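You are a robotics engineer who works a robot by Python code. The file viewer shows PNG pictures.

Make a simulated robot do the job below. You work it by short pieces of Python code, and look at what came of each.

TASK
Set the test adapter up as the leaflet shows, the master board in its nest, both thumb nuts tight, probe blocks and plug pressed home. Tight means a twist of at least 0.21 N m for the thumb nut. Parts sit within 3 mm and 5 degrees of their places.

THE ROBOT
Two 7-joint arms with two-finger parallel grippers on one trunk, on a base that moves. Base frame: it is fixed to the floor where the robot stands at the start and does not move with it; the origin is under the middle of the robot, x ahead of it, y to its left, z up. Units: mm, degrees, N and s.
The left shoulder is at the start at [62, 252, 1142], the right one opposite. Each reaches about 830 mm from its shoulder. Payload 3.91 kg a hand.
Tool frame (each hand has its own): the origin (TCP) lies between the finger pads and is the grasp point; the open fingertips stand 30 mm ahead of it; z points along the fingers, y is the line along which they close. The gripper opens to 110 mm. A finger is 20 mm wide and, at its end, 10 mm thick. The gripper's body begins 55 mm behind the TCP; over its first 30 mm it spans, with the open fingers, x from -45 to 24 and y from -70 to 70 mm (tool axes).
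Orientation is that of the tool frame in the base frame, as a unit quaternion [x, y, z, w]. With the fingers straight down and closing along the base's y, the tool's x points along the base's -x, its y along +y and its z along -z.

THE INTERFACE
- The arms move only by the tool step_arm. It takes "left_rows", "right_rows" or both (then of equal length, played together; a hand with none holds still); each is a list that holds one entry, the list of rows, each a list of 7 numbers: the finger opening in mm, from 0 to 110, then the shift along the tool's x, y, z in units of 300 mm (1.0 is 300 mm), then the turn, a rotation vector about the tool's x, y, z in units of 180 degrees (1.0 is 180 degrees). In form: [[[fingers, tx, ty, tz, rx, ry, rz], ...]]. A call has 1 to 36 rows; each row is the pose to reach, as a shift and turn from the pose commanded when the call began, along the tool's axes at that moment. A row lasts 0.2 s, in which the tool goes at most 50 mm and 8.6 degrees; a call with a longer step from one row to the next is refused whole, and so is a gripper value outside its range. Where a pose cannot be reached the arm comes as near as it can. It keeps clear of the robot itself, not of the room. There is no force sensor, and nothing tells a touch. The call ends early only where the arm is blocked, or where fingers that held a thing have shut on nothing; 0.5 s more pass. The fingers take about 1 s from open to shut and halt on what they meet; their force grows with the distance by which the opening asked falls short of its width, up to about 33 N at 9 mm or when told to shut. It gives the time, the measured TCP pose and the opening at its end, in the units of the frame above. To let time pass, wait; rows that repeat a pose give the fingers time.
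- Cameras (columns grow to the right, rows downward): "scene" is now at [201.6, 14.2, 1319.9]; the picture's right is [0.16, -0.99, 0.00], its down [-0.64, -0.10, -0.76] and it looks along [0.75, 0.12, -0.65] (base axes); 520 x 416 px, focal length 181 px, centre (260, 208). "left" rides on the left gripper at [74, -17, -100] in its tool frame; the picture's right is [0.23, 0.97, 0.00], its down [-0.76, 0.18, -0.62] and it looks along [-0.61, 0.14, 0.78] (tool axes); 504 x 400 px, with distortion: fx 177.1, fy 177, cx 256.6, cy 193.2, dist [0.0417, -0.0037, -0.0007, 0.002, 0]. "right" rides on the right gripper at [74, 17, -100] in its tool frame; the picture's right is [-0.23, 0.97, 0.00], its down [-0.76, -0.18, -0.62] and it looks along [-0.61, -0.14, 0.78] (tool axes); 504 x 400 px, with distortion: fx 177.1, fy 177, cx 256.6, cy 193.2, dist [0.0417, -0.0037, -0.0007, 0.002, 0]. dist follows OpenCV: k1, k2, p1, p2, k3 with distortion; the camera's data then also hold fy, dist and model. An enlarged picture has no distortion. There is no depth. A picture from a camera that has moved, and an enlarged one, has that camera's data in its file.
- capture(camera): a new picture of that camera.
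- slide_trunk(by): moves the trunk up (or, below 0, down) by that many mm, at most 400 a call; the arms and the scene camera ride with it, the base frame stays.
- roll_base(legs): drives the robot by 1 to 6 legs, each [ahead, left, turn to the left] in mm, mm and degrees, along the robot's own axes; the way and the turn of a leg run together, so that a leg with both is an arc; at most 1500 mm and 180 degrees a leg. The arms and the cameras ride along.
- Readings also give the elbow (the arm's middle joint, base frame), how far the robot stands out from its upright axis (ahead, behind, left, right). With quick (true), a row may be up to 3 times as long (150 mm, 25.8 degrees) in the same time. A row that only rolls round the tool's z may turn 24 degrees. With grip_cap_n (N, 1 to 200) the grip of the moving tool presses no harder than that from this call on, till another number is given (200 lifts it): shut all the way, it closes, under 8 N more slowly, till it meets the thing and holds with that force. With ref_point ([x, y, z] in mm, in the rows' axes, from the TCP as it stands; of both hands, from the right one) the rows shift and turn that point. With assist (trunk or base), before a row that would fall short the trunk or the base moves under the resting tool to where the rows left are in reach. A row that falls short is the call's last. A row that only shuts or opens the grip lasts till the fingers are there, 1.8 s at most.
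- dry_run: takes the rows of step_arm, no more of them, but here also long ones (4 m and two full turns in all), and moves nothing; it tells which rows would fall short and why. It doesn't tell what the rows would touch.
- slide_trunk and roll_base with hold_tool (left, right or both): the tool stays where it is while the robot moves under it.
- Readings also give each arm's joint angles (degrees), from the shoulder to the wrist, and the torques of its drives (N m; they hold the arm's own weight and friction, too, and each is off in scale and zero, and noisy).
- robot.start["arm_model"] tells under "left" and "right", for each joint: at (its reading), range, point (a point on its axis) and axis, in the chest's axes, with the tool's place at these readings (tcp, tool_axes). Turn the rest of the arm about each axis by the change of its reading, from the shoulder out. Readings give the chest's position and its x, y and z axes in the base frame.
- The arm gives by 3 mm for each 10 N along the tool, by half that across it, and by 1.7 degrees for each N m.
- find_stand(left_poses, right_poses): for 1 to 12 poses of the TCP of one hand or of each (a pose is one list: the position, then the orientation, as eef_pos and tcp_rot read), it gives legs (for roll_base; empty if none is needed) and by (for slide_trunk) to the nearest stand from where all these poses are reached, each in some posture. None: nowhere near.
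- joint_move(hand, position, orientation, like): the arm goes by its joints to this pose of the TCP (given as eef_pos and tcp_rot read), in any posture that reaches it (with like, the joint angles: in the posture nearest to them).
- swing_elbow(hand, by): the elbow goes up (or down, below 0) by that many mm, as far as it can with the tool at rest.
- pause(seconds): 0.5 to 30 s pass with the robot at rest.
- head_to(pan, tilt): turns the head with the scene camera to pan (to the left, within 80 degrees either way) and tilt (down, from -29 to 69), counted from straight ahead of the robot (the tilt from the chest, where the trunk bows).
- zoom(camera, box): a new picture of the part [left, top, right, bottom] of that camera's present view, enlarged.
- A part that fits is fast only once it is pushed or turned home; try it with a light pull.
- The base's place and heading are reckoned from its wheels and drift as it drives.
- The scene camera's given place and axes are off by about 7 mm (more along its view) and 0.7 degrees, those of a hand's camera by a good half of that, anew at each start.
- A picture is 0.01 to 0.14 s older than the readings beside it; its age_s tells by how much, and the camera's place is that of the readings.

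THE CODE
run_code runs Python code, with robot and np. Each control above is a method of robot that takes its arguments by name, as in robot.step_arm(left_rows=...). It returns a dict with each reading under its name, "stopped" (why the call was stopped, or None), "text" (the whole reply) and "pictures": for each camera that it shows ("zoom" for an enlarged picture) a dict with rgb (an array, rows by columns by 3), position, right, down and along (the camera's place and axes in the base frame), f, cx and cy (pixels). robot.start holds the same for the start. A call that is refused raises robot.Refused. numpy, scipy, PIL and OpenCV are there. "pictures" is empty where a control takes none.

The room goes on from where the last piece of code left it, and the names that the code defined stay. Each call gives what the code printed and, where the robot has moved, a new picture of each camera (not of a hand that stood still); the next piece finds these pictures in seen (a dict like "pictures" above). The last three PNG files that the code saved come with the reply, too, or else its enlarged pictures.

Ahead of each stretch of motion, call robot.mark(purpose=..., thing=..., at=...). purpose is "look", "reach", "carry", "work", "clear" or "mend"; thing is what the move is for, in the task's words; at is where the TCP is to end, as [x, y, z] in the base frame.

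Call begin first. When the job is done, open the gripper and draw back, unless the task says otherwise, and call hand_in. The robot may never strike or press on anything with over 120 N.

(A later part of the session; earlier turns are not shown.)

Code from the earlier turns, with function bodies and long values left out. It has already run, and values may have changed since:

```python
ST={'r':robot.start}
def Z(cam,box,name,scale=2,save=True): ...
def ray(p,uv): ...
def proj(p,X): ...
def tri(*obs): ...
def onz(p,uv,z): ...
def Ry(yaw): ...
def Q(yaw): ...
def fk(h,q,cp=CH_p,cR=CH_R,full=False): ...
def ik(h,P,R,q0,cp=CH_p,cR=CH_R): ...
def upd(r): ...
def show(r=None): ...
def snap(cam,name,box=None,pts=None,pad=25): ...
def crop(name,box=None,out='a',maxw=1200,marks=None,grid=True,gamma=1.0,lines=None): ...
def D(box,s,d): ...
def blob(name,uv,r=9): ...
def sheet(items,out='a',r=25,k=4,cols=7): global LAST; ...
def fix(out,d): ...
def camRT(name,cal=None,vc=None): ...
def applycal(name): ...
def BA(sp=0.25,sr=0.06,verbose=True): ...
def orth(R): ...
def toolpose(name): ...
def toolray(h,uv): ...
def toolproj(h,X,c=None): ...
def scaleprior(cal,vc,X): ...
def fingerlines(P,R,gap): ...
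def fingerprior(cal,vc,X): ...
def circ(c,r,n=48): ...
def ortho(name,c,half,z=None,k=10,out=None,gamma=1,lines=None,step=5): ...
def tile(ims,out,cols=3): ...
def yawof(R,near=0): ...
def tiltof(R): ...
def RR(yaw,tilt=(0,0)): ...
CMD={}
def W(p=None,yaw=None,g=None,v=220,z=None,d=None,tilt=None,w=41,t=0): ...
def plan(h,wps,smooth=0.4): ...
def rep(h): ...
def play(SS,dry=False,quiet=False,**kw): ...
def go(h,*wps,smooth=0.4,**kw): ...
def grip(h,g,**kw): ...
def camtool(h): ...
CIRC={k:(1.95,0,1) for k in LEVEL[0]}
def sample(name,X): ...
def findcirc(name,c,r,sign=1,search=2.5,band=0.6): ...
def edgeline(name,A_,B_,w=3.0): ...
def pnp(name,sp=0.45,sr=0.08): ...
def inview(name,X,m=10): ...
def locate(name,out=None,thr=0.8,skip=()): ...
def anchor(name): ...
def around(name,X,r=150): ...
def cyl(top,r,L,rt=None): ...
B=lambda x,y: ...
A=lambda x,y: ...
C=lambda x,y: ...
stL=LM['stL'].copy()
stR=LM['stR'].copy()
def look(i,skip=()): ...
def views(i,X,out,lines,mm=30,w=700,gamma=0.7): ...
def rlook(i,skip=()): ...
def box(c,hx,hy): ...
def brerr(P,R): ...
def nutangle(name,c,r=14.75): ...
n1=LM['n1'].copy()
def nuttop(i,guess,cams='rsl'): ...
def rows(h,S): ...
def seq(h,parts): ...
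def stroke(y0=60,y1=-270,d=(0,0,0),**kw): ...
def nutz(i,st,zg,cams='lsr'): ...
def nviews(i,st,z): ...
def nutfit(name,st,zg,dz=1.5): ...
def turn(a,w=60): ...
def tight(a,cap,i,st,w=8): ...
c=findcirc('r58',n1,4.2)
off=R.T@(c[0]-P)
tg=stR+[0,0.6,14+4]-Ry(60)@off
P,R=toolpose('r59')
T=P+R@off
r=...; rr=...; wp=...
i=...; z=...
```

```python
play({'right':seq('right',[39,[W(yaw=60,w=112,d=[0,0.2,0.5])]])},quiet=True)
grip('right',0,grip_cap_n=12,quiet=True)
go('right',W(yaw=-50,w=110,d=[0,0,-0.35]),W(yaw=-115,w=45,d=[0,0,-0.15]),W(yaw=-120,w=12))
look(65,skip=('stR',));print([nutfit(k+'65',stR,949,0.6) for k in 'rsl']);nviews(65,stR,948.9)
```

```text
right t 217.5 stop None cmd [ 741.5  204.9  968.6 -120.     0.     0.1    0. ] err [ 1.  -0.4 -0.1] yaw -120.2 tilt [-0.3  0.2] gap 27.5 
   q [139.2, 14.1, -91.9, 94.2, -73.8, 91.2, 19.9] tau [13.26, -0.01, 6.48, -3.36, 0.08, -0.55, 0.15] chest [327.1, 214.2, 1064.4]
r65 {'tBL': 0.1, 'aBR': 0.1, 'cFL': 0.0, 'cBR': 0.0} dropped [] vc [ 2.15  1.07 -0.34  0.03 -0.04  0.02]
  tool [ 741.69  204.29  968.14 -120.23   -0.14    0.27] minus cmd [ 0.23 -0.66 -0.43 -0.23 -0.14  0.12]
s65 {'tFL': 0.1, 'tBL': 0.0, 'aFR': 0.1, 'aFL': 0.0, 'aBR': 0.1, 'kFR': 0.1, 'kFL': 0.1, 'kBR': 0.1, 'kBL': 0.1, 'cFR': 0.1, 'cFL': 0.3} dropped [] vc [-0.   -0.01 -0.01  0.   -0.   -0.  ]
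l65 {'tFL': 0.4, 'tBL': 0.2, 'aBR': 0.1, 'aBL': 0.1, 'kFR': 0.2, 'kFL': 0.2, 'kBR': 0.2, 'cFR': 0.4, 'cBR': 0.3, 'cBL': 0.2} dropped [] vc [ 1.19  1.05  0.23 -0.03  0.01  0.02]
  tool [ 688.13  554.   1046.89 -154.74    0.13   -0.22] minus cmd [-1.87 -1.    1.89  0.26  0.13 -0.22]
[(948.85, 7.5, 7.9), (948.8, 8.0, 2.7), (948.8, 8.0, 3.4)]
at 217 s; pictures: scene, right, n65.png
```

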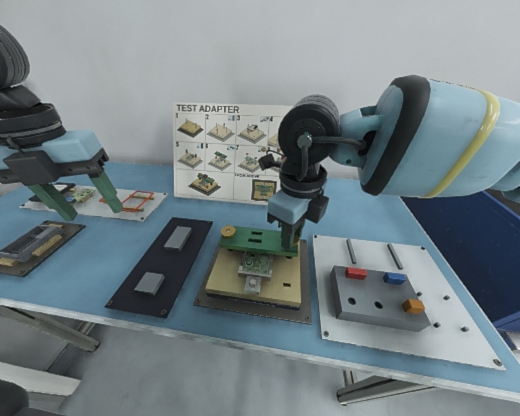

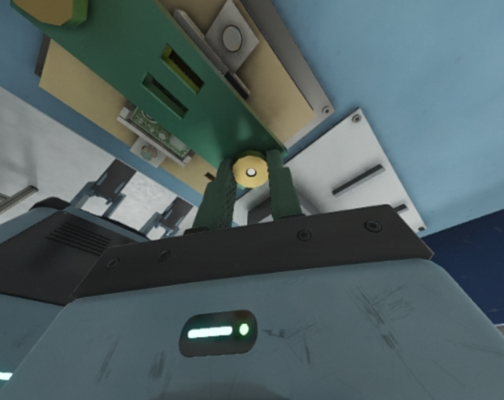

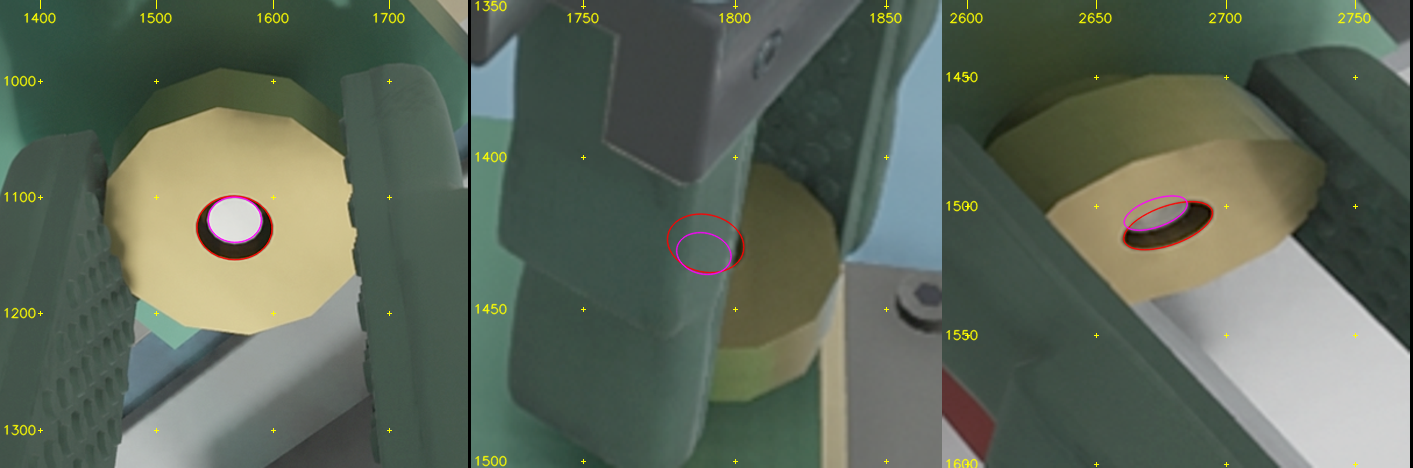

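```python
tight(12,25,66,stR);nviews(66,stR,948.9)
```

```text
cap 25 yaw cmd -132.0 is -131.33 twist 0.10 gap 27.0 [12.53, 2.04, 5.18, -2.57, 0.03, -0.01, 0.19]
r66 {'tFL': 0.6, 'tBL': 0.4, 'aBR': 0.4, 'cFL': 0.2} dropped [] vc [ 0.85  2.26 -0.2   0.03  0.02  0.13]
  tool [ 741.86  204.12  968.06 -131.49   -0.03    0.31] minus cmd [ 0.39 -0.83 -0.51  0.51 -0.03  0.16]
s66 {'tFL': 0.1, 'tBL': 0.0, 'aFR': 0.1, 'aFL': 0.0, 'aBR': 0.1, 'kFR': 0.1, 'kFL': 0.0, 'kBR': 0.2, 'kBL': 0.1, 'cFR': 0.1, 'cFL': 0.2} dropped [] vc [-0.01  0.    0.04 -0.   -0.   -0.  ]
l66 {'tFL': 0.4, 'tBL': 0.2, 'aBR': 0.1, 'aBL': 0.1, 'kFR': 0.2, 'kFL': 0.2, 'kBR': 0.2, 'cFR': 0.4, 'cBR': 0.3, 'cBL': 0.2} dropped [] vc [ 1.19  1.06  0.27 -0.03  0.01  0.02]
  tool [ 687.94  554.36 1046.84 -154.74    0.11   -0.22] minus cmd [-2.06 -0.64  1.84  0.26  0.11 -0.22]
[(948.85, 26.5, 7.4), (948.8, 27.5, 2.6), (948.8, 27.0, 3.2)]
at 220 s; pictures: scene, right, n66.png
```

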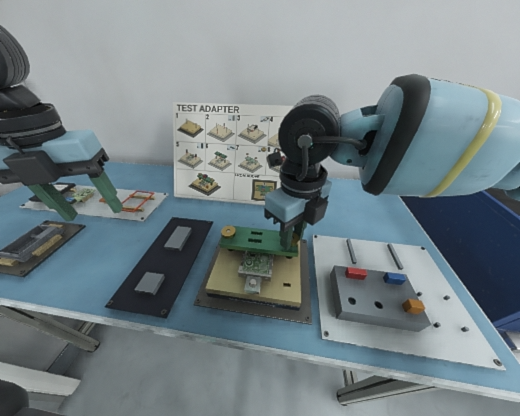

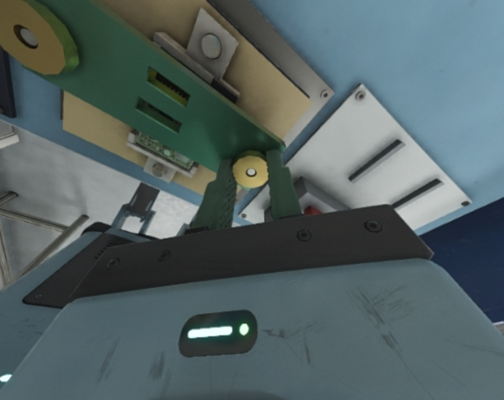

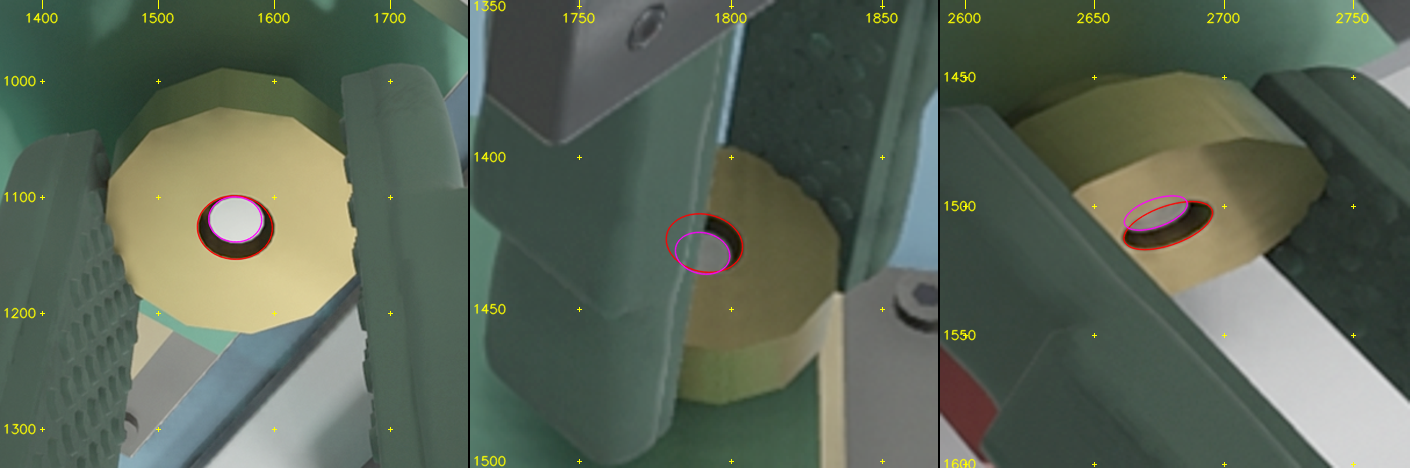

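```python
tight(6,25,67,stR,w=6);nviews(67,stR,948.9)
```

```text
cap 25 yaw cmd -138.0 is -137.65 twist 0.20 gap 27.0 [12.45, 1.21, 6.12, -3.27, 0.08, -0.63, 0.29]
r67 {'tFL': 0.1, 'tBL': 0.2, 'aFR': 0.1, 'aBR': 0.2, 'kFR': 0.4, 'cFL': 0.3, 'cBR': 0.1} dropped [] vc [ 0.59  1.94 -0.82 -0.02 -0.03  0.07]
  tool [ 741.93  204.25  968.06 -137.58   -0.06    0.37] minus cmd [ 0.46 -0.69 -0.51  0.42 -0.06  0.22]
s67 {'tFL': 0.1, 'tBL': 0.1, 'aFR': 0.1, 'aFL': 0.0, 'aBR': 0.0, 'kFR': 0.0, 'kFL': 0.1, 'kBR': 0.2, 'kBL': 0.1, 'cFR': 0.1, 'cFL': 0.2} dropped [] vc [ 0.02  0.04 -0.    0.   -0.   -0.  ]
l67 {'tFL': 0.4, 'tBL': 0.2, 'aBR': 0.1, 'aBL': 0.1, 'kFR': 0.2, 'kFL': 0.2, 'kBR': 0.2, 'cFR': 0.4, 'cBR': 0.3, 'cBL': 0.2} dropped [] vc [ 1.2   1.12  0.2  -0.03  0.01  0.01]
  tool [ 688.04  553.96 1046.87 -154.74    0.13   -0.22] minus cmd [-1.96 -1.04  1.87  0.26  0.13 -0.22]
[(948.7, 20.0, 6.8), (948.85, 18.5, 2.9), (948.8, 21.0, 2.8)]
at 221 s; pictures: scene, right, n67.png
```

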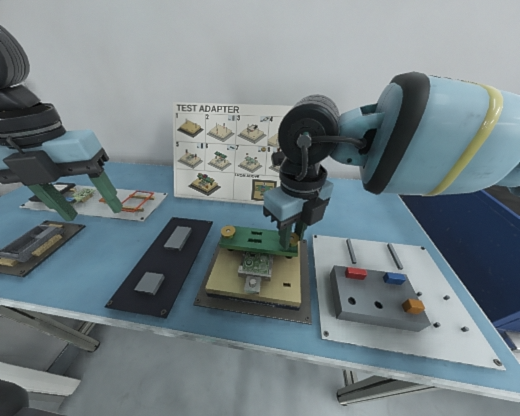

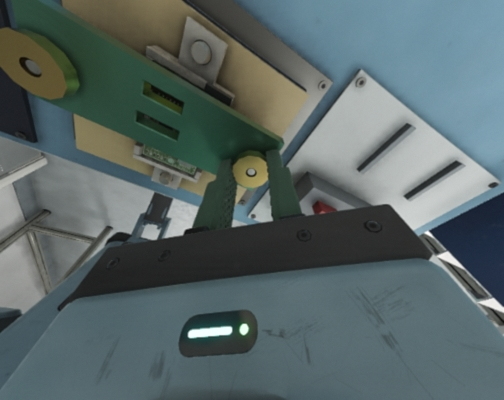

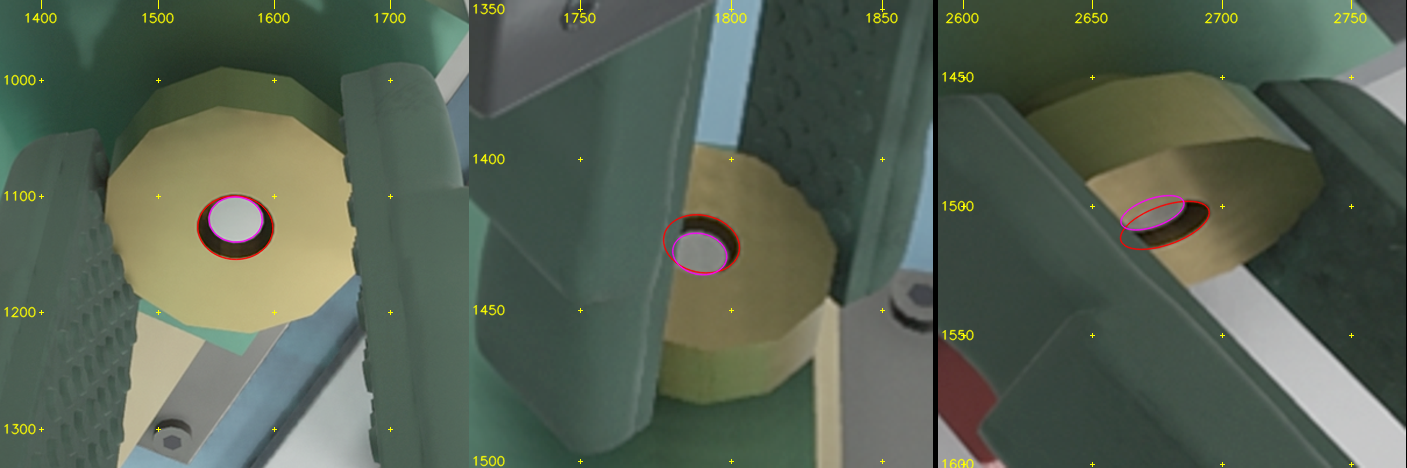

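```python
tight(8,25,68,stR,w=7);nviews(68,stR,948.8)
```

```text
cap 25 yaw cmd -146.0 is -145.70 twist 0.29 gap 27.1 [13.78, 1.75, 7.04, -5.42, -0.28, -0.43, 0.38]
r68 {'tFL': 0.0, 'tBL': 0.1, 'aFR': 0.1, 'aBR': 0.1, 'kFR': 0.0, 'cFR': 0.2, 'cFL': 0.1, 'cBR': 0.1} dropped [] vc [ 1.11  0.85  0.64  0.03 -0.   -0.01]
  tool [ 741.94  204.38  968.08 -145.64   -0.09    0.08] minus cmd [ 0.48 -0.57 -0.48  0.36 -0.09 -0.07]
s68 {'tFL': 0.1, 'tBL': 0.0, 'aFR': 0.1, 'aFL': 0.1, 'aBR': 0.1, 'kFR': 0.1, 'kFL': 0.1, 'kBR': 0.1, 'kBL': 0.2, 'cFR': 0.2, 'cFL': 0.2} dropped [] vc [-0.03 -0.01  0.04  0.   -0.   -0.01]
l68 {'tFL': 0.1, 'tBL': 0.2, 'aBR': 0.1, 'aBL': 0.3, 'kFR': 0.2, 'kFL': 0.3, 'kBR': 0.1, 'cFR': 0.1, 'cBR': 0.2, 'cBL': 0.1} dropped [] vc [ 1.3  -1.16 -0.48 -0.03 -0.05 -0.02]
  tool [ 687.98  553.98 1047.02 -154.75    0.12   -0.19] minus cmd [-2.02 -1.02  2.02  0.25  0.12 -0.19]
[(948.7, 13.5, 5.5), (948.85, 11.0, 3.0), (948.85, 13.0, 2.4)]
at 224 s; pictures: scene, right, n68.png
```

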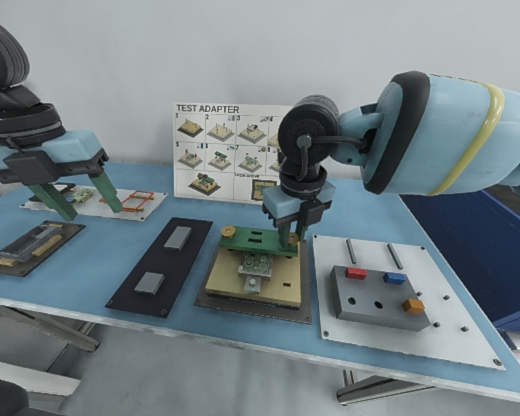

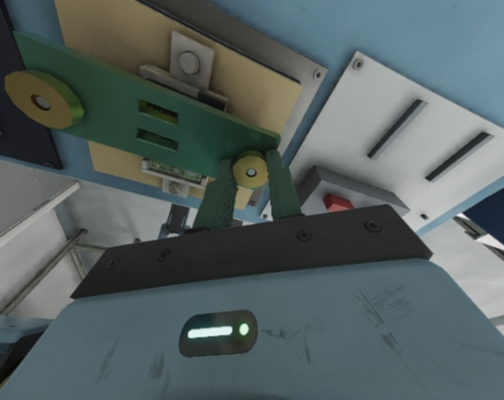

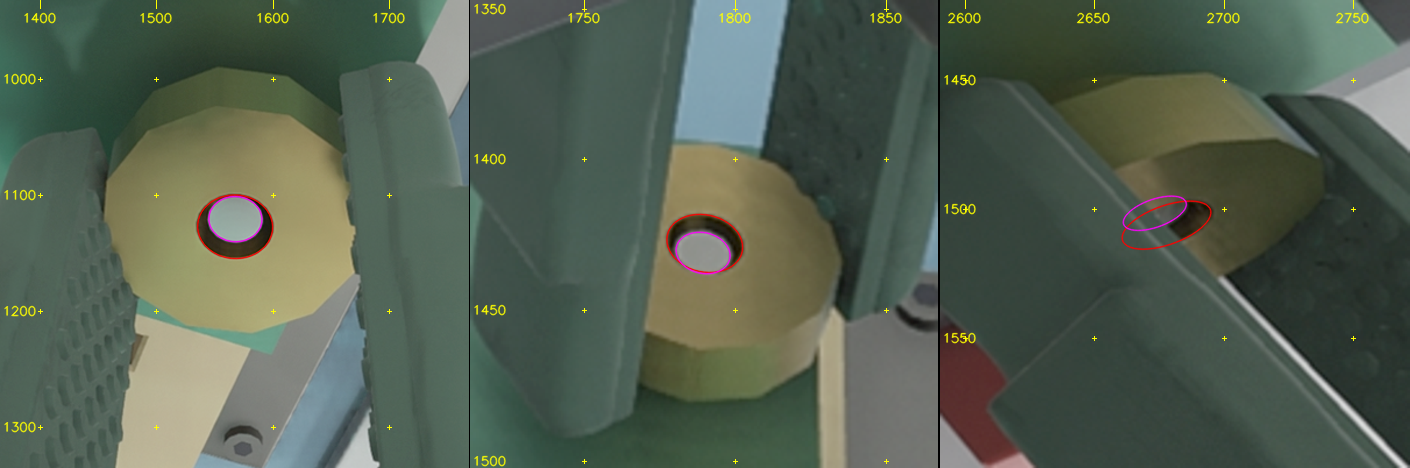

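```python
tight(7,25,69,stR,w=7);nviews(69,stR,948.8)
print('left nut',[nutfit(k+'69',stL,949,0.5) for k in 'sl'])
```

```text
cap 25 yaw cmd -153.0 is -152.12 twist 0.42 gap 27.7 [13.04, 0.92, 6.34, -4.03, 0.18, -0.37, 0.51]
r69 {'tBL': 0.4, 'aFR': 0.4, 'aBR': 0.0, 'kFR': 0.1, 'cFR': 0.2, 'cFL': 0.3, 'cBR': 0.5} dropped [] vc [ 1.55  0.37  0.31  0.03  0.04 -0.04]
  tool [ 742.22  204.61  968.19 -152.13   -0.2     0.17] minus cmd [ 0.76 -0.34 -0.37  0.87 -0.2   0.02]
s69 {'tFL': 0.1, 'tBL': 0.1, 'aFR': 0.0, 'aFL': 0.1, 'kFR': 0.1, 'kFL': 0.1, 'kBR': 0.2, 'kBL': 0.2, 'cFR': 0.1, 'cFL': 0.1} dropped [] vc [ 0.05  0.03 -0.03 -0.    0.   -0.  ]
l69 {'tFL': 0.1, 'tBL': 0.2, 'aBR': 0.1, 'aBL': 0.3, 'kFR': 0.3, 'kFL': 0.3, 'kBR': 0.1, 'cFR': 0.1, 'cBR': 0.2, 'cBL': 0.0} dropped [] vc [ 1.3  -1.12 -0.52 -0.03 -0.04 -0.02]
  tool [ 688.36  554.2  1046.81 -154.75    0.11   -0.17] minus cmd [-1.64 -0.8   1.81  0.25  0.11 -0.17]
[(949.0, 8.0, 5.2), (948.75, 7.5, 3.3), (948.8, 6.0, 2.3)]
left nut [(948.8, 9.0, 5.9), (949.0, 9.5, 6.7)]
at 225 s; pictures: scene, right, n69.png
```

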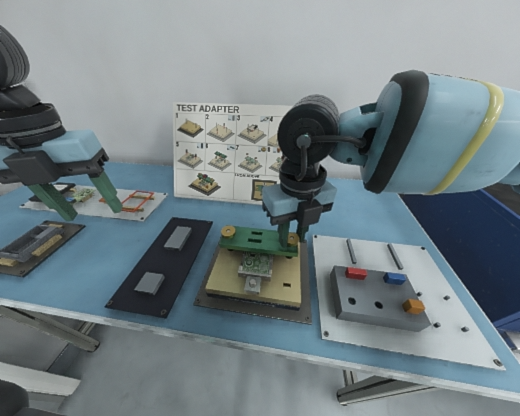

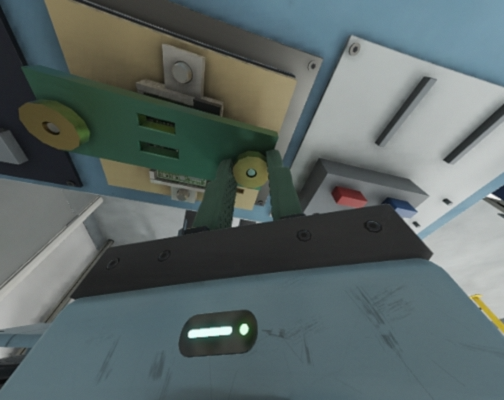

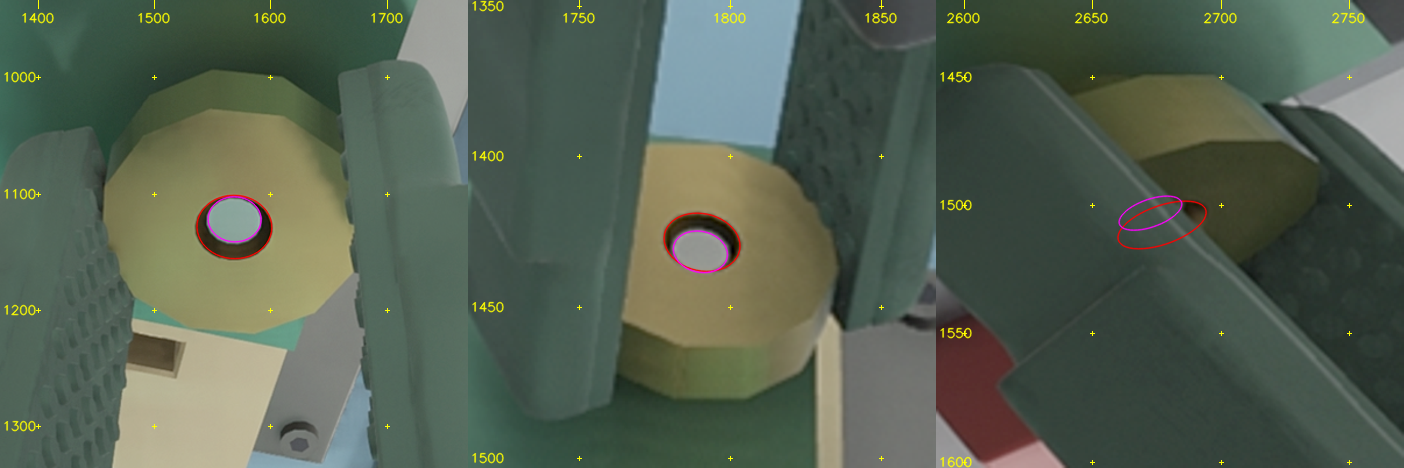

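```python
tile([ortho(n,c,(11,20),k=12,gamma=0.7) for c,ns in[([658.5,-5.3,916.8],('r2','r42','r13')),([708.3,4.9,912.9],('r13','r42','r28')),([708.3,74.9,912.9],('r13','r19','r28'))] for n in ns],'m1')
tile([ortho(n,c,hs,k=12,gamma=0.7) for c,hs,ns in[([745,279,934.9],(19,20),('r47','r69','l56')),([673.5,205.8,888.9],(9,20),('r23','r7','s56'))] for n in ns],'m2')
```

```text
at 225 s; pictures: m1.png, m2.png
```

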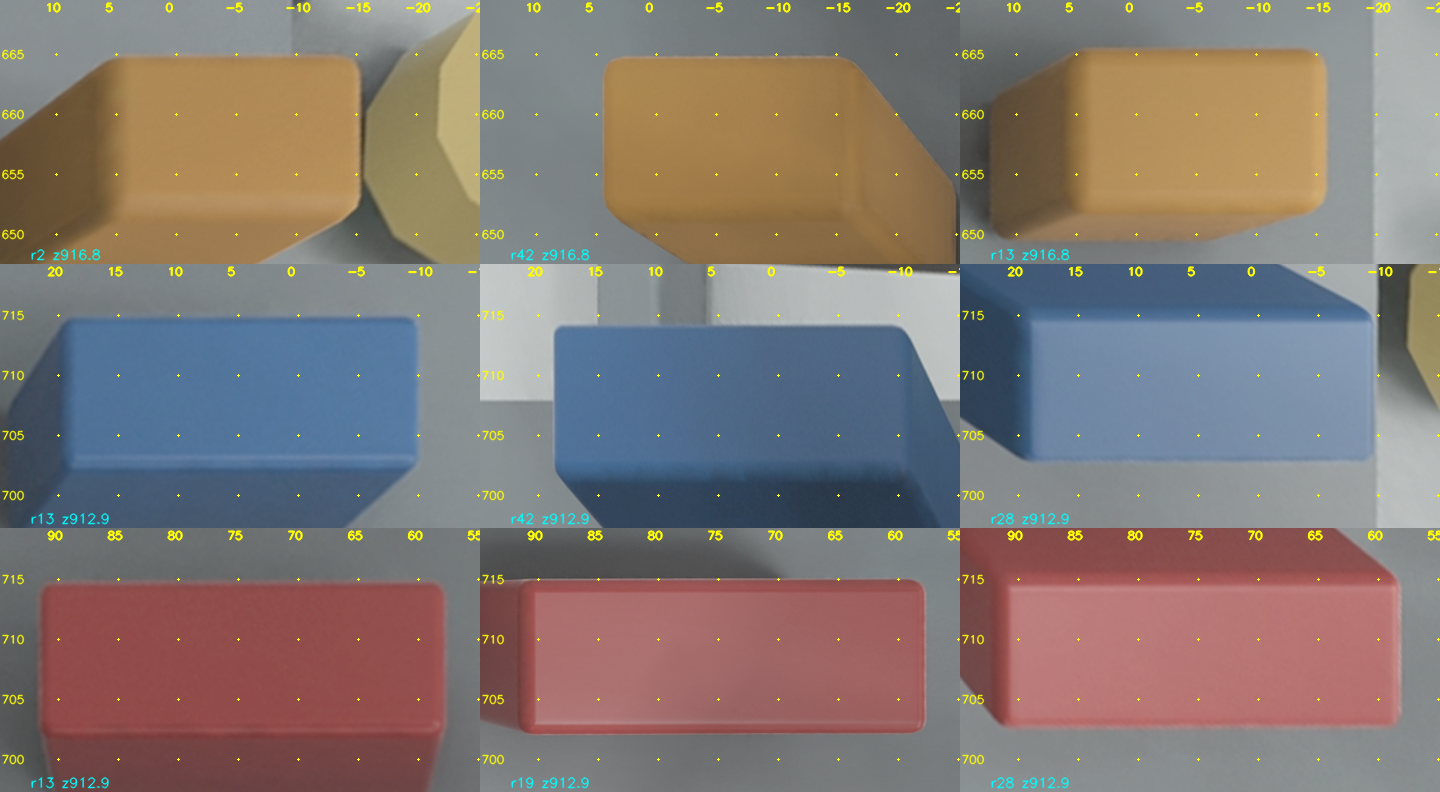

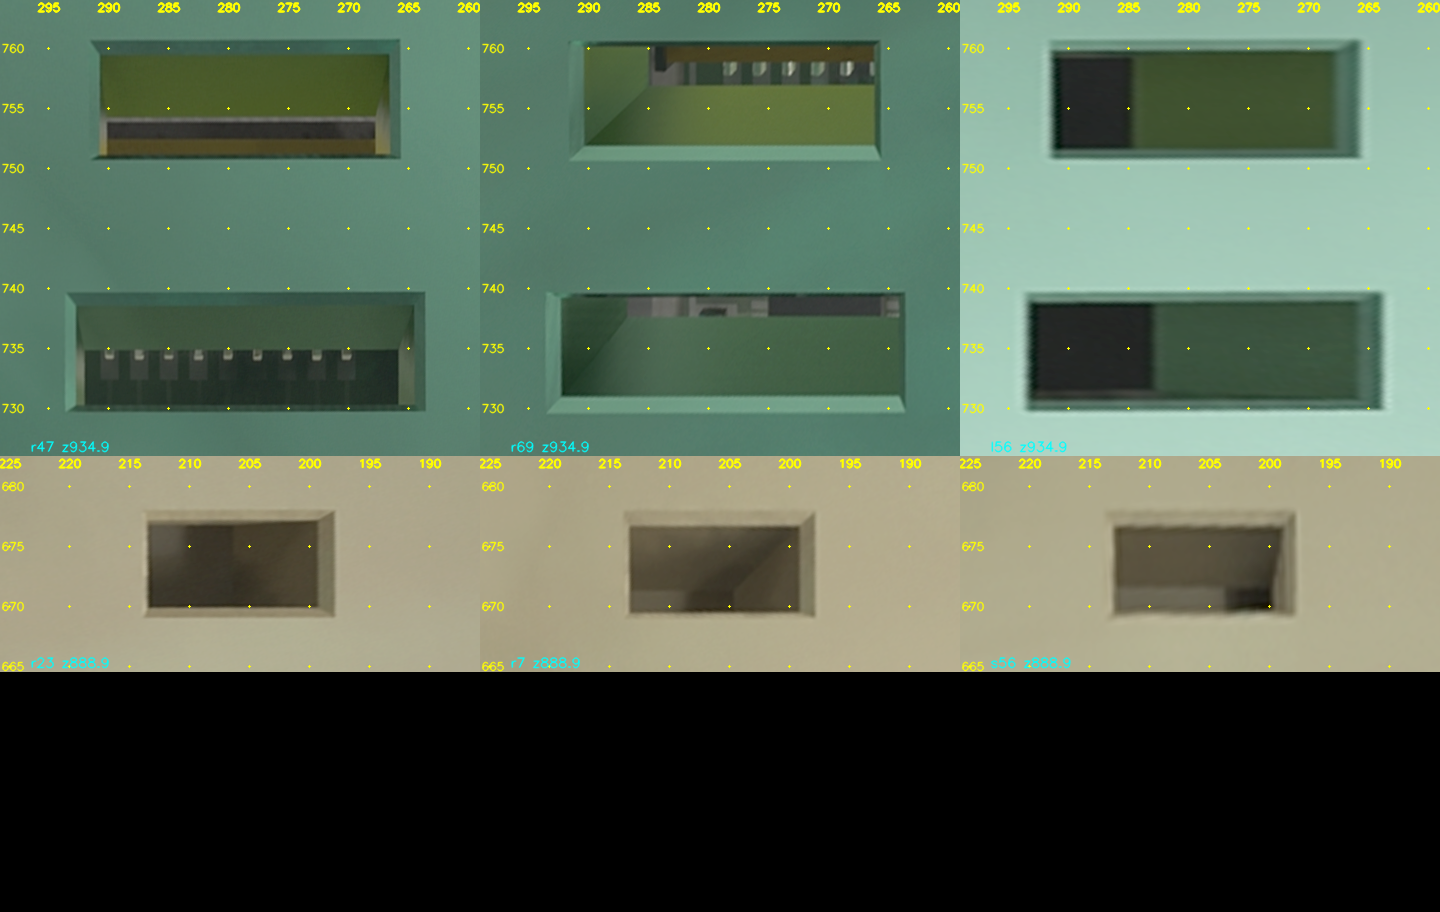

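```python
CIRC.pop('stR')
PL=np.array([658.6,-5.5,916.8]);BL=np.array([708.6,4.6,912.9]);RD=np.array([708.6,74.6,912.9])
SO=np.array([673.5,205.9,888.9]);SB=np.array([755.8,278.6,934.9]);SR=np.array([734.7,278.6,934.9])
robot.mark(purpose='clear',thing='second thumb nut',at=[741.6,204,1000])
r=grip('right',42,quiet=True);print('tau7 after release',r['right_joint torques'][6])
CMD['right'][:3]+=[0,-0.7,-0.3]
robot.mark(purpose='reach',thing='plug',at=[PL[0],PL[1],928.5])
wp=[W(z=1003,v=100,yaw=-146),W([PL[0]+2,PL[1]+4,985],-12,36,tilt=(0,0)),W([PL[0]+0.6,PL[1],953],0,v=90)]
rr=robot.dry_run(right_rows=rows('right',plan('right',wp)))['text'];print(rr);assert 'every row' in rr
go('right',*wp,grip_cap_n=200)
look(70)
print('nuts',[nutfit(k+'70',s,949,0.5) for s in(stL,stR) for k in 'sl'])
P,R=toolpose('r70');print(PL-P)
tile([crop('r70',[1200,800,1950,1400],None,700,lines=fingerlines(P,R,36)+[box(PL,7,10.5),box(PL-[0,0,24],7,10.5),box(BL,6.5,15)]),crop('s70',[1250,1300,1900,1850],None,600),crop('l70',[2250,1100,2850,1650],None,600)],'w70')
```

```text
tau7 after release 0.09
every row is in reach
right t 231.5 stop None cmd [659.2  -5.5 953.    0.    0.    0.   36. ] err [ 0.8 -0.4 -0.4] yaw -0.1 tilt [ 0.2 -0.1] gap 36.3 
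   q [128.6, 54.1, -78.6, 128.8, -77.0, 100.1, -103.8] tau [8.96, 0.02, 4.63, -2.06, -0.04, 0.01, 0.11] chest [326.9, 214.5, 1064.6]
r70 {'tFL': 0.1, 'tFR': 0.2, 'aFR': 0.0, 'cBR': 0.2} dropped [] vc [-0.67 -0.12  1.07  0.01  0.02 -0.09]
  tool [659.03  -6.28 952.85  -0.17   0.2   -0.03] minus cmd [-0.17 -0.78 -0.15 -0.17  0.2  -0.03]
s70 {'tFL': 0.1, 'tBL': 0.1, 'aFR': 0.1, 'aFL': 0.1, 'aBR': 0.1, 'kFR': 0.1, 'kFL': 0.1, 'kBR': 0.1, 'kBL': 0.1, 'cFR': 0.1, 'cFL': 0.2} dropped [] vc [ 0.09 -0.01  0.03  0.    0.   -0.  ]
l70 {'tFL': 0.2, 'tBL': 0.2, 'aBR': 0.0, 'aBL': 0.3, 'kFR': 0.2, 'kFL': 0.3, 'kBR': 0.1, 'cFR': 0.0, 'cBR': 0.3, 'cBL': 0.1} dropped [] vc [ 1.32 -1.17 -0.55 -0.03 -0.05 -0.02]
  tool [ 688.1   554.43 1046.78 -154.75    0.1    -0.18] minus cmd [-1.9  -0.57  1.78  0.25  0.1  -0.18]
nuts [(948.8, 8.5, 5.4), (948.95, 8.0, 7.3), (948.8, 8.5, 6.1), (948.75, 7.5, 6.2)]
[ -0.43233229   0.7823964  -36.04919572]
at 232 s; pictures: scene, right
```

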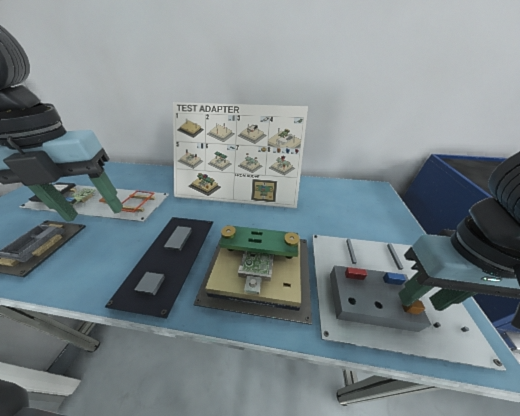

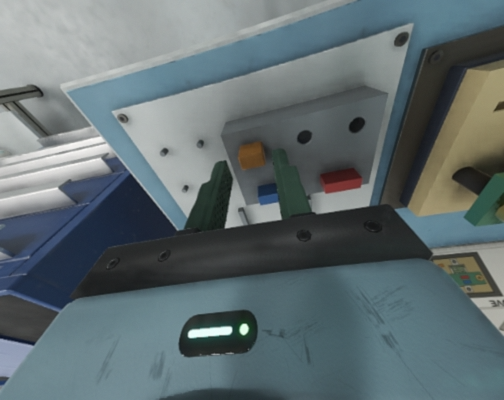

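View /workdir/runs/start0/w70.png

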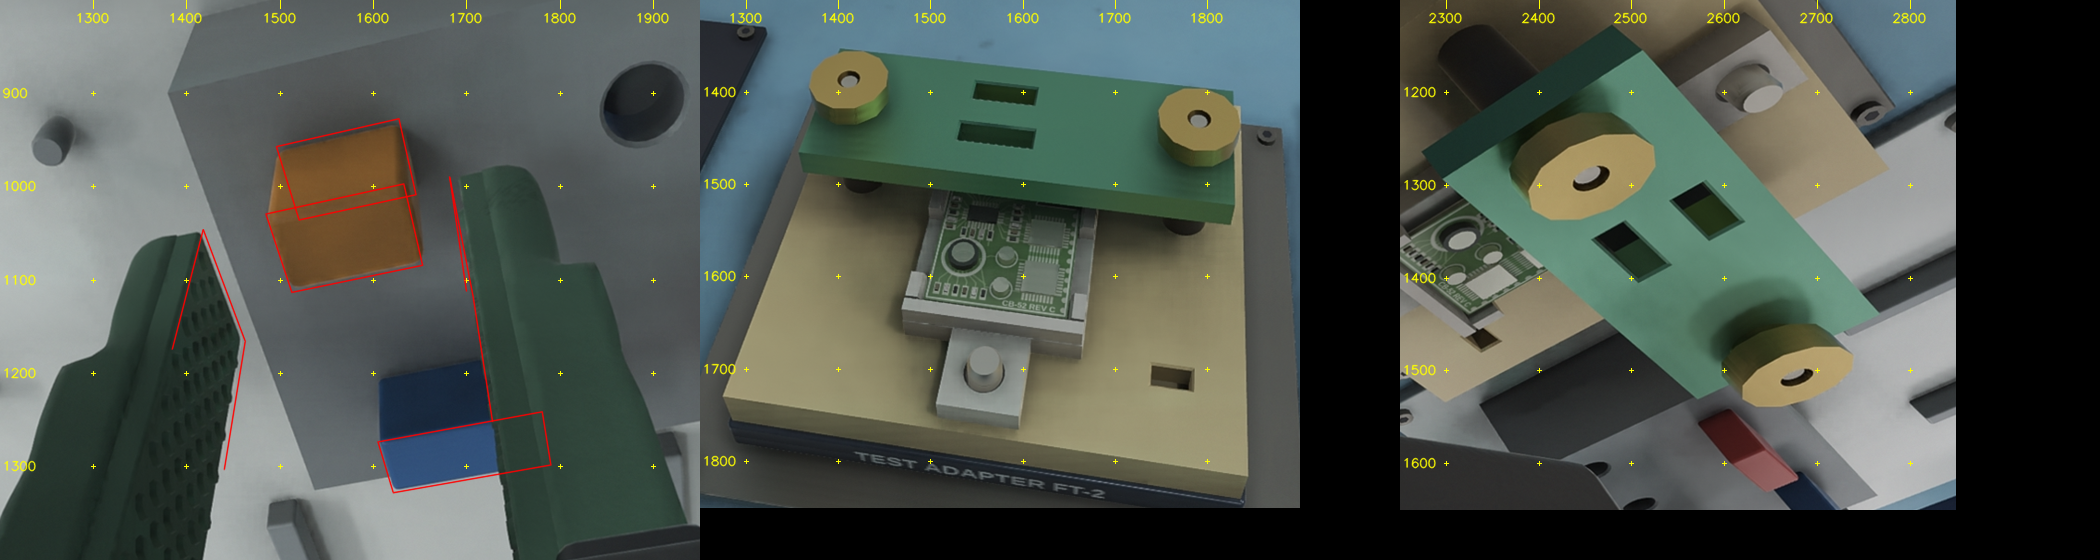

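```python
go('right',W(d=[-0.4,0.6,-6],v=40,yaw=0.15,tilt=(-0.15,0)),W(z=928.6,v=50,g=32))
grip('right',0)
P0,R0_=rlook(71);off=R0_.T@(PL-P0);print(off);off[1]=0.1
assert 18<ST['r']['right_finger_gap']<23
robot.mark(purpose='carry',thing='plug',at=[SO[0],SO[1],924.6])
go('right',W(z=968,v=80),W([671,190,968]),W([SO[0]+off[0],SO[1]+0.4,957],v=90),W(z=941.5,v=50))
look(72)
P,R=toolpose('r72');T=P+R@off;print(T,SO-T)
def part(P,R,off,hx,hy,H,tx=None,ty=None,L=None):
    ls=[P+box(off,hx,hy)@R.T,P+box(off+[0,0,H],hx,hy)@R.T]
    if tx: ls.append((P+box(off+[0,0,H+L],tx,ty)@R.T,1))
    return ls
views(72,SO+[0,0,18],'w72',part(P,R,off,7,10.5,24,3.5,7,8)+[(box(SO,4.45,7.9),2)],mm=25,w=750)
```

```text
right t 232.8 stop None cmd [658.8  -4.9 928.6   0.1  -0.1   0.   32. ] err [ 0.5  2.1 -0.1] yaw 0.1 tilt [-0.1 -0.1] gap 33.6 
   q [125.7, 54.1, -80.0, 130.2, -80.8, 98.4, -103.5] tau [8.96, 0.59, 4.63, -1.32, -0.03, 0.01, 0.07] chest [326.9, 214.5, 1064.6]
right t 233.4 stop None cmd [658.8  -4.9 928.6   0.1  -0.1   0.    0. ] err [0.5 1.7 0. ] yaw 0.1 tilt [-0.2 -0.1] gap 21.0 
   q [125.7, 54.2, -80.0, 130.2, -80.8, 98.4, -103.5] tau [9.05, -0.65, 4.75, -1.57, 0.02, -0.09, 0.07] chest [326.9, 214.4, 1064.7]
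r71 {'tFL': 0.2, 'tFR': 0.2, 'aFR': 0.2, 'cBR': 0.2} dropped [] vc [-1.06  0.64 -0.63 -0.    0.05 -0.07]
  tool [658.07  -4.81 928.51   0.05  -0.18  -0.06] minus cmd [-0.73  0.09 -0.09 -0.1  -0.03 -0.06]
[-0.5189619  -0.65071102 11.71383126]
right t 236.2 stop None cmd [673.  206.3 941.5   0.1  -0.1   0.    0. ] err [ 1.3  1.1 -0.9] yaw 0.1 tilt [-0.1 -0.1] gap 20.9 
   q [130.2, 15.4, -83.8, 109.3, -80.6, 95.4, -85.6] tau [11.11, 1.74, 5.4, -1.6, -0.03, 0.02, 0.09] chest [326.5, 213.6, 1063.3]
r72 {'tFL': 0.3, 'aFR': 0.3, 'aFL': 0.4, 'cFR': 0.2, 'cFL': 0.4} dropped [] vc [ 0.69  0.43  0.36  0.08  0.01 -0.05]
  tool [673.52 206.93 941.28   0.03  -0.19  -0.13] minus cmd [ 0.54  0.63 -0.22 -0.12 -0.04 -0.13]
s72 {'tFL': 0.1, 'aFR': 0.0, 'aFL': 0.1, 'kFR': 0.0, 'kFL': 0.0, 'kBR': 0.0, 'kBL': 0.0, 'cFR': 0.1, 'cFL': 0.1} dropped [] vc [ 0.07  0.07 -0.03  0.    0.   -0.  ]
l72 {'tFL': 0.2, 'tBL': 0.2, 'aBR': 0.0, 'aBL': 0.3, 'kFR': 0.2, 'kFL': 0.3, 'kBR': 0.1, 'cBR': 0.2, 'cBL': 0.0} dropped [] vc [ 1.35 -1.08 -0.53 -0.03 -0.05 -0.02]
  tool [ 688.14  554.42 1046.89 -154.75    0.1    -0.19] minus cmd [-1.86 -0.58  1.89  0.25  0.1  -0.19]
[674.06353751 206.99217346 929.56749165] [ -0.56353751  -1.09217346 -40.66749165]
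at 236 s; pictures: scene, right, w72.png
```

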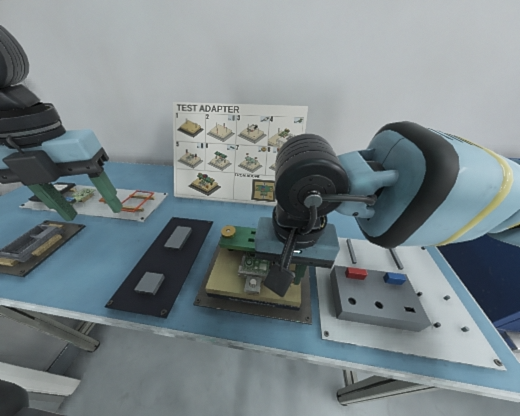

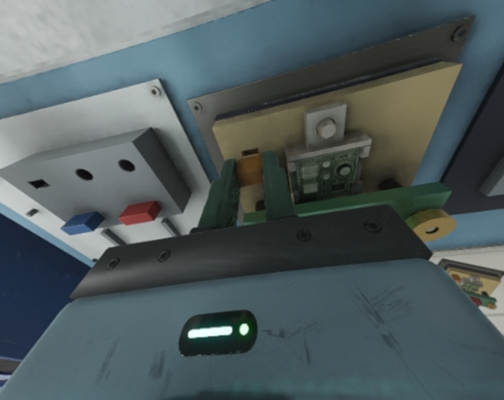

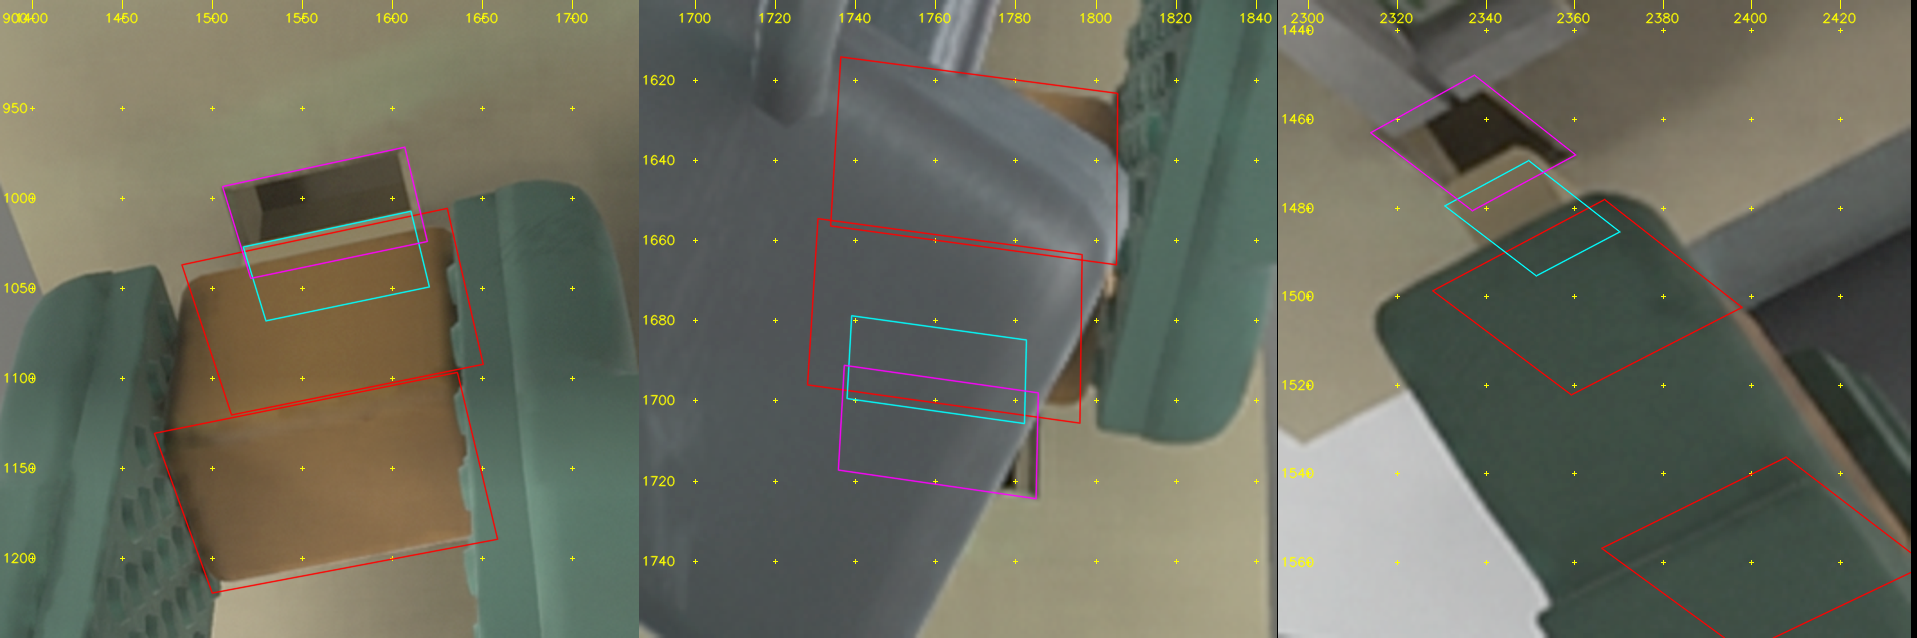

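```python
off[0]-=0.2
go('right',W(d=[-0.65,-0.9,-5.3],v=14,tilt=(0,0.1)))
P,R=rlook(73);e=SO-(P+R@(off+[0,0,33]));print(e);assert np.abs(e[:2]).max()<1.2
tau0=np.array(ST['r']['right_joint torques'])
go('right',W(d=[0.7*e[0],0.7*e[1],-0.7],t=0.25),W(d=[0,0,e[2]+0.7-5],v=12))
look(74);P,R=toolpose('r74');T=P+R@off;print(T,SO-T)
def force(h='right',ref=None):
    r=ST['r'];q=np.array(r[h+'_joint angles']);cp=np.array(r['chest position']);cR=np.array(r['chest axes']).T
    p0,_=fk(h,q,cp,cR);J=np.array([(fk(h,q+np.eye(7)[i]*0.1,cp,cR)[0]-p0)/np.radians(0.1)/1000 for i in range(7)])
    return np.linalg.lstsq(J,np.array(r[h+'_joint torques'])-(tau0 if ref is None else ref),rcond=None)[0].round(1)
print('force on thing',force())
views(74,SO+[0,0,14],'w74',part(P,R,off,7,10.5,24)+[(box(SO,4.45,7.9),2)],mm=25,w=600)
```

```text
right t 237.3 stop None cmd [672.3 205.4 936.2   0.1   0.    0.1   0. ] err [ 0.5  0.6 -0.1] yaw 0.1 tilt [-0.1 -0.1] gap 20.9 
   q [129.8, 15.6, -84.1, 109.8, -81.1, 95.1, -85.4] tau [11.08, 0.32, 5.39, -2.02, -0.02, 0.02, 0.08] chest [326.5, 213.6, 1063.3]
r73 {'tFL': 0.2, 'aFR': 0.3, 'aFL': 0.3, 'cFR': 0.2, 'cFL': 0.5} dropped [] vc [ 0.17 -0.2   0.81  0.03  0.03 -0.11]
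  tool [672.41 205.96 936.43   0.03  -0.16  -0.13] minus cmd [ 0.08  0.56  0.23 -0.12 -0.16 -0.23]
[ 0.27156815 -0.03384971 -2.81431174]
right t 238.9 stop None cmd [672.5 205.4 928.4   0.1   0.    0.1   0. ] err [1.8 0.9 2.3] yaw -0.0 tilt [-0.1 -0.3] gap 20.9 
   q [129.2, 15.6, -84.6, 110.3, -82.1, 94.6, -85.1] tau [9.91, 0.54, 4.34, -0.4, 0.39, -0.03, 0.1] chest [326.7, 213.6, 1063.4]
r74 {'tFL': 0.1, 'aFR': 0.3, 'aFL': 0.1, 'cFR': 0.2, 'cFL': 0.3} dropped [] vc [ 0.13  0.72  1.57  0.05  0.01 -0.09]
  tool [672.43 205.97 930.54   0.01  -0.1   -0.34] minus cmd [-0.09  0.59  2.16 -0.14 -0.1  -0.44]
s74 {'tFL': 0.1, 'aFR': 0.0, 'aFL': 0.1, 'kFR': 0.1, 'kFL': 0.0, 'kBR': 0.1, 'kBL': 0.0, 'cFR': 0.0, 'cFL': 0.1} dropped [] vc [ 0.01 -0.01 -0.05  0.01  0.   -0.  ]
l74 {'tFL': 0.1, 'tBL': 0.2, 'aBR': 0.1, 'aBL': 0.2, 'kFR': 0.2, 'kFL': 0.3, 'kBR': 0.1, 'cBR': 0.2, 'cBL': 0.0} dropped [] vc [ 1.29 -1.16 -0.49 -0.03 -0.05 -0.02]
  tool [ 688.25  554.43 1046.74 -154.75    0.1    -0.18] minus cmd [-1.75 -0.57  1.74  0.25  0.1  -0.18]
[673.22175031 206.0465368  918.83336558] [  0.27824969  -0.1465368  -29.93336558]
force on thing [-3.6 -2.7 -2.1]
at 239 s; pictures: scene, right, w74.png
```

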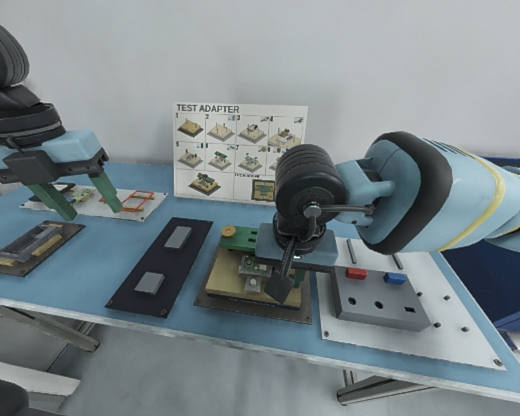

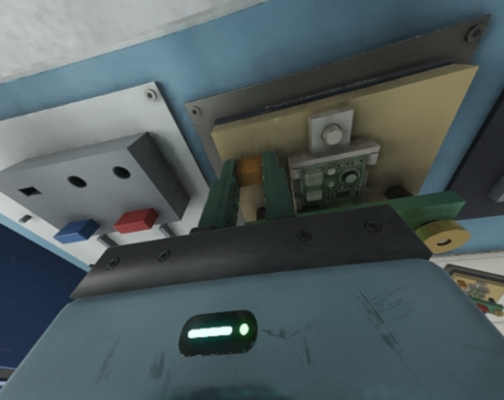

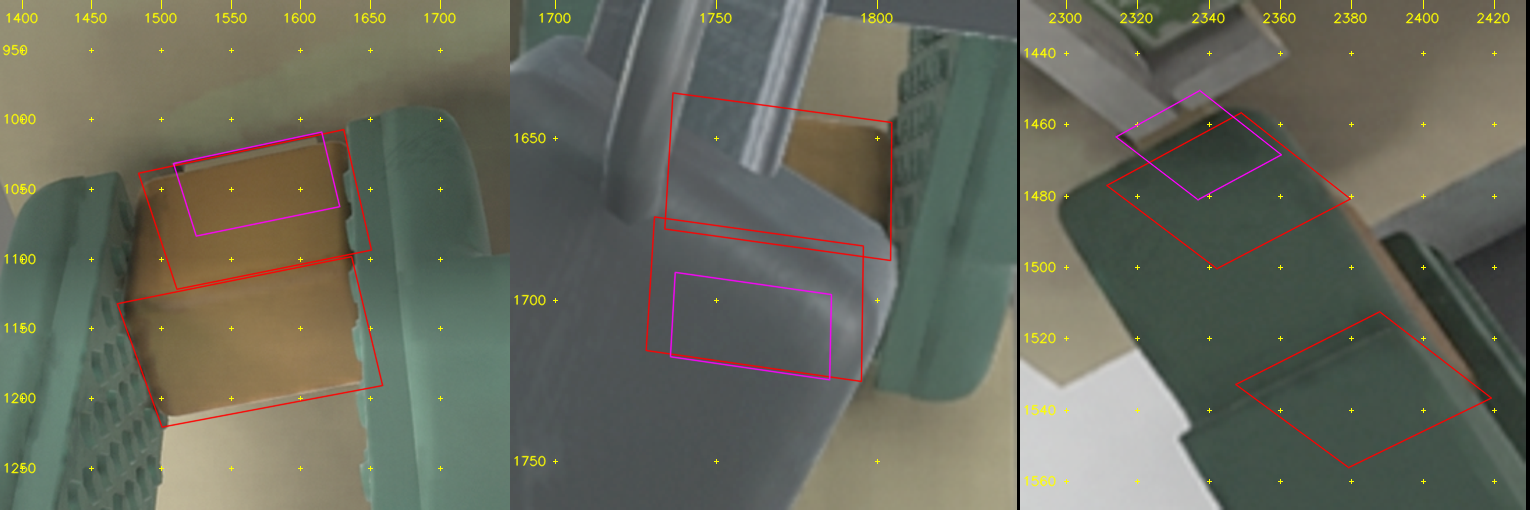

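```python
robot.mark(purpose='work',thing='plug',at=[SO[0]-0.7,SO[1],924.6])
go('right',W(z=918.5,v=10))
look(75);P,R=toolpose('r75');T=P+R@off;print(T,SO-T);print('force on thing',force())
views(75,SO+[0,0,14],'w75',part(P,R,off,7,10.5,24)+[(box(SO,4.45,7.9),2)],mm=25,w=600)
```

```text
right t 240.6 stop None cmd [672.5 205.4 918.5   0.1   0.    0.1   0. ] err [-0.1  0.8  6. ] yaw 0.1 tilt [ 0.  -0.3] gap 20.9 
   q [128.5, 15.7, -85.0, 110.4, -82.9, 94.2, -85.1] tau [8.01, -0.23, 2.3, 0.26, 0.34, -0.19, 0.1] chest [326.0, 213.5, 1063.4]
r75 {'tFL': 0.2, 'aFR': 0.1, 'aFL': 0.1, 'cFR': 0.0, 'cFL': 0.1} dropped [] vc [ 0.31  1.19  0.49  0.04 -0.    0.03]
  tool [672.48 205.94 924.41   0.    -0.03  -0.32] minus cmd [-0.05  0.56  5.91 -0.15 -0.03 -0.42]
s75 {'tFL': 0.1, 'aFR': 0.0, 'aFL': 0.1, 'kFR': 0.1, 'kFL': 0.1, 'kBR': 0.1, 'kBL': 0.1, 'cFR': 0.0, 'cFL': 0.1} dropped [] vc [-0.05 -0.03  0.05  0.    0.   -0.  ]
l75 {'tFL': 0.1, 'tBL': 0.2, 'aBR': 0.0, 'aBL': 0.3, 'kFR': 0.3, 'kFL': 0.3, 'kBR': 0.1, 'cBR': 0.2, 'cBL': 0.0} dropped [] vc [ 1.25 -1.17 -0.45 -0.03 -0.05 -0.02]
  tool [ 687.58  554.32 1047.05 -154.75    0.1    -0.22] minus cmd [-2.42 -0.68  2.05  0.25  0.1  -0.22]
[673.26047715 206.03359594 912.70533619] [  0.23952285  -0.13359594 -23.80533619]
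force on thing [-4.7 -1.8 -8.1]
at 241 s; pictures: scene, right, w75.png
```

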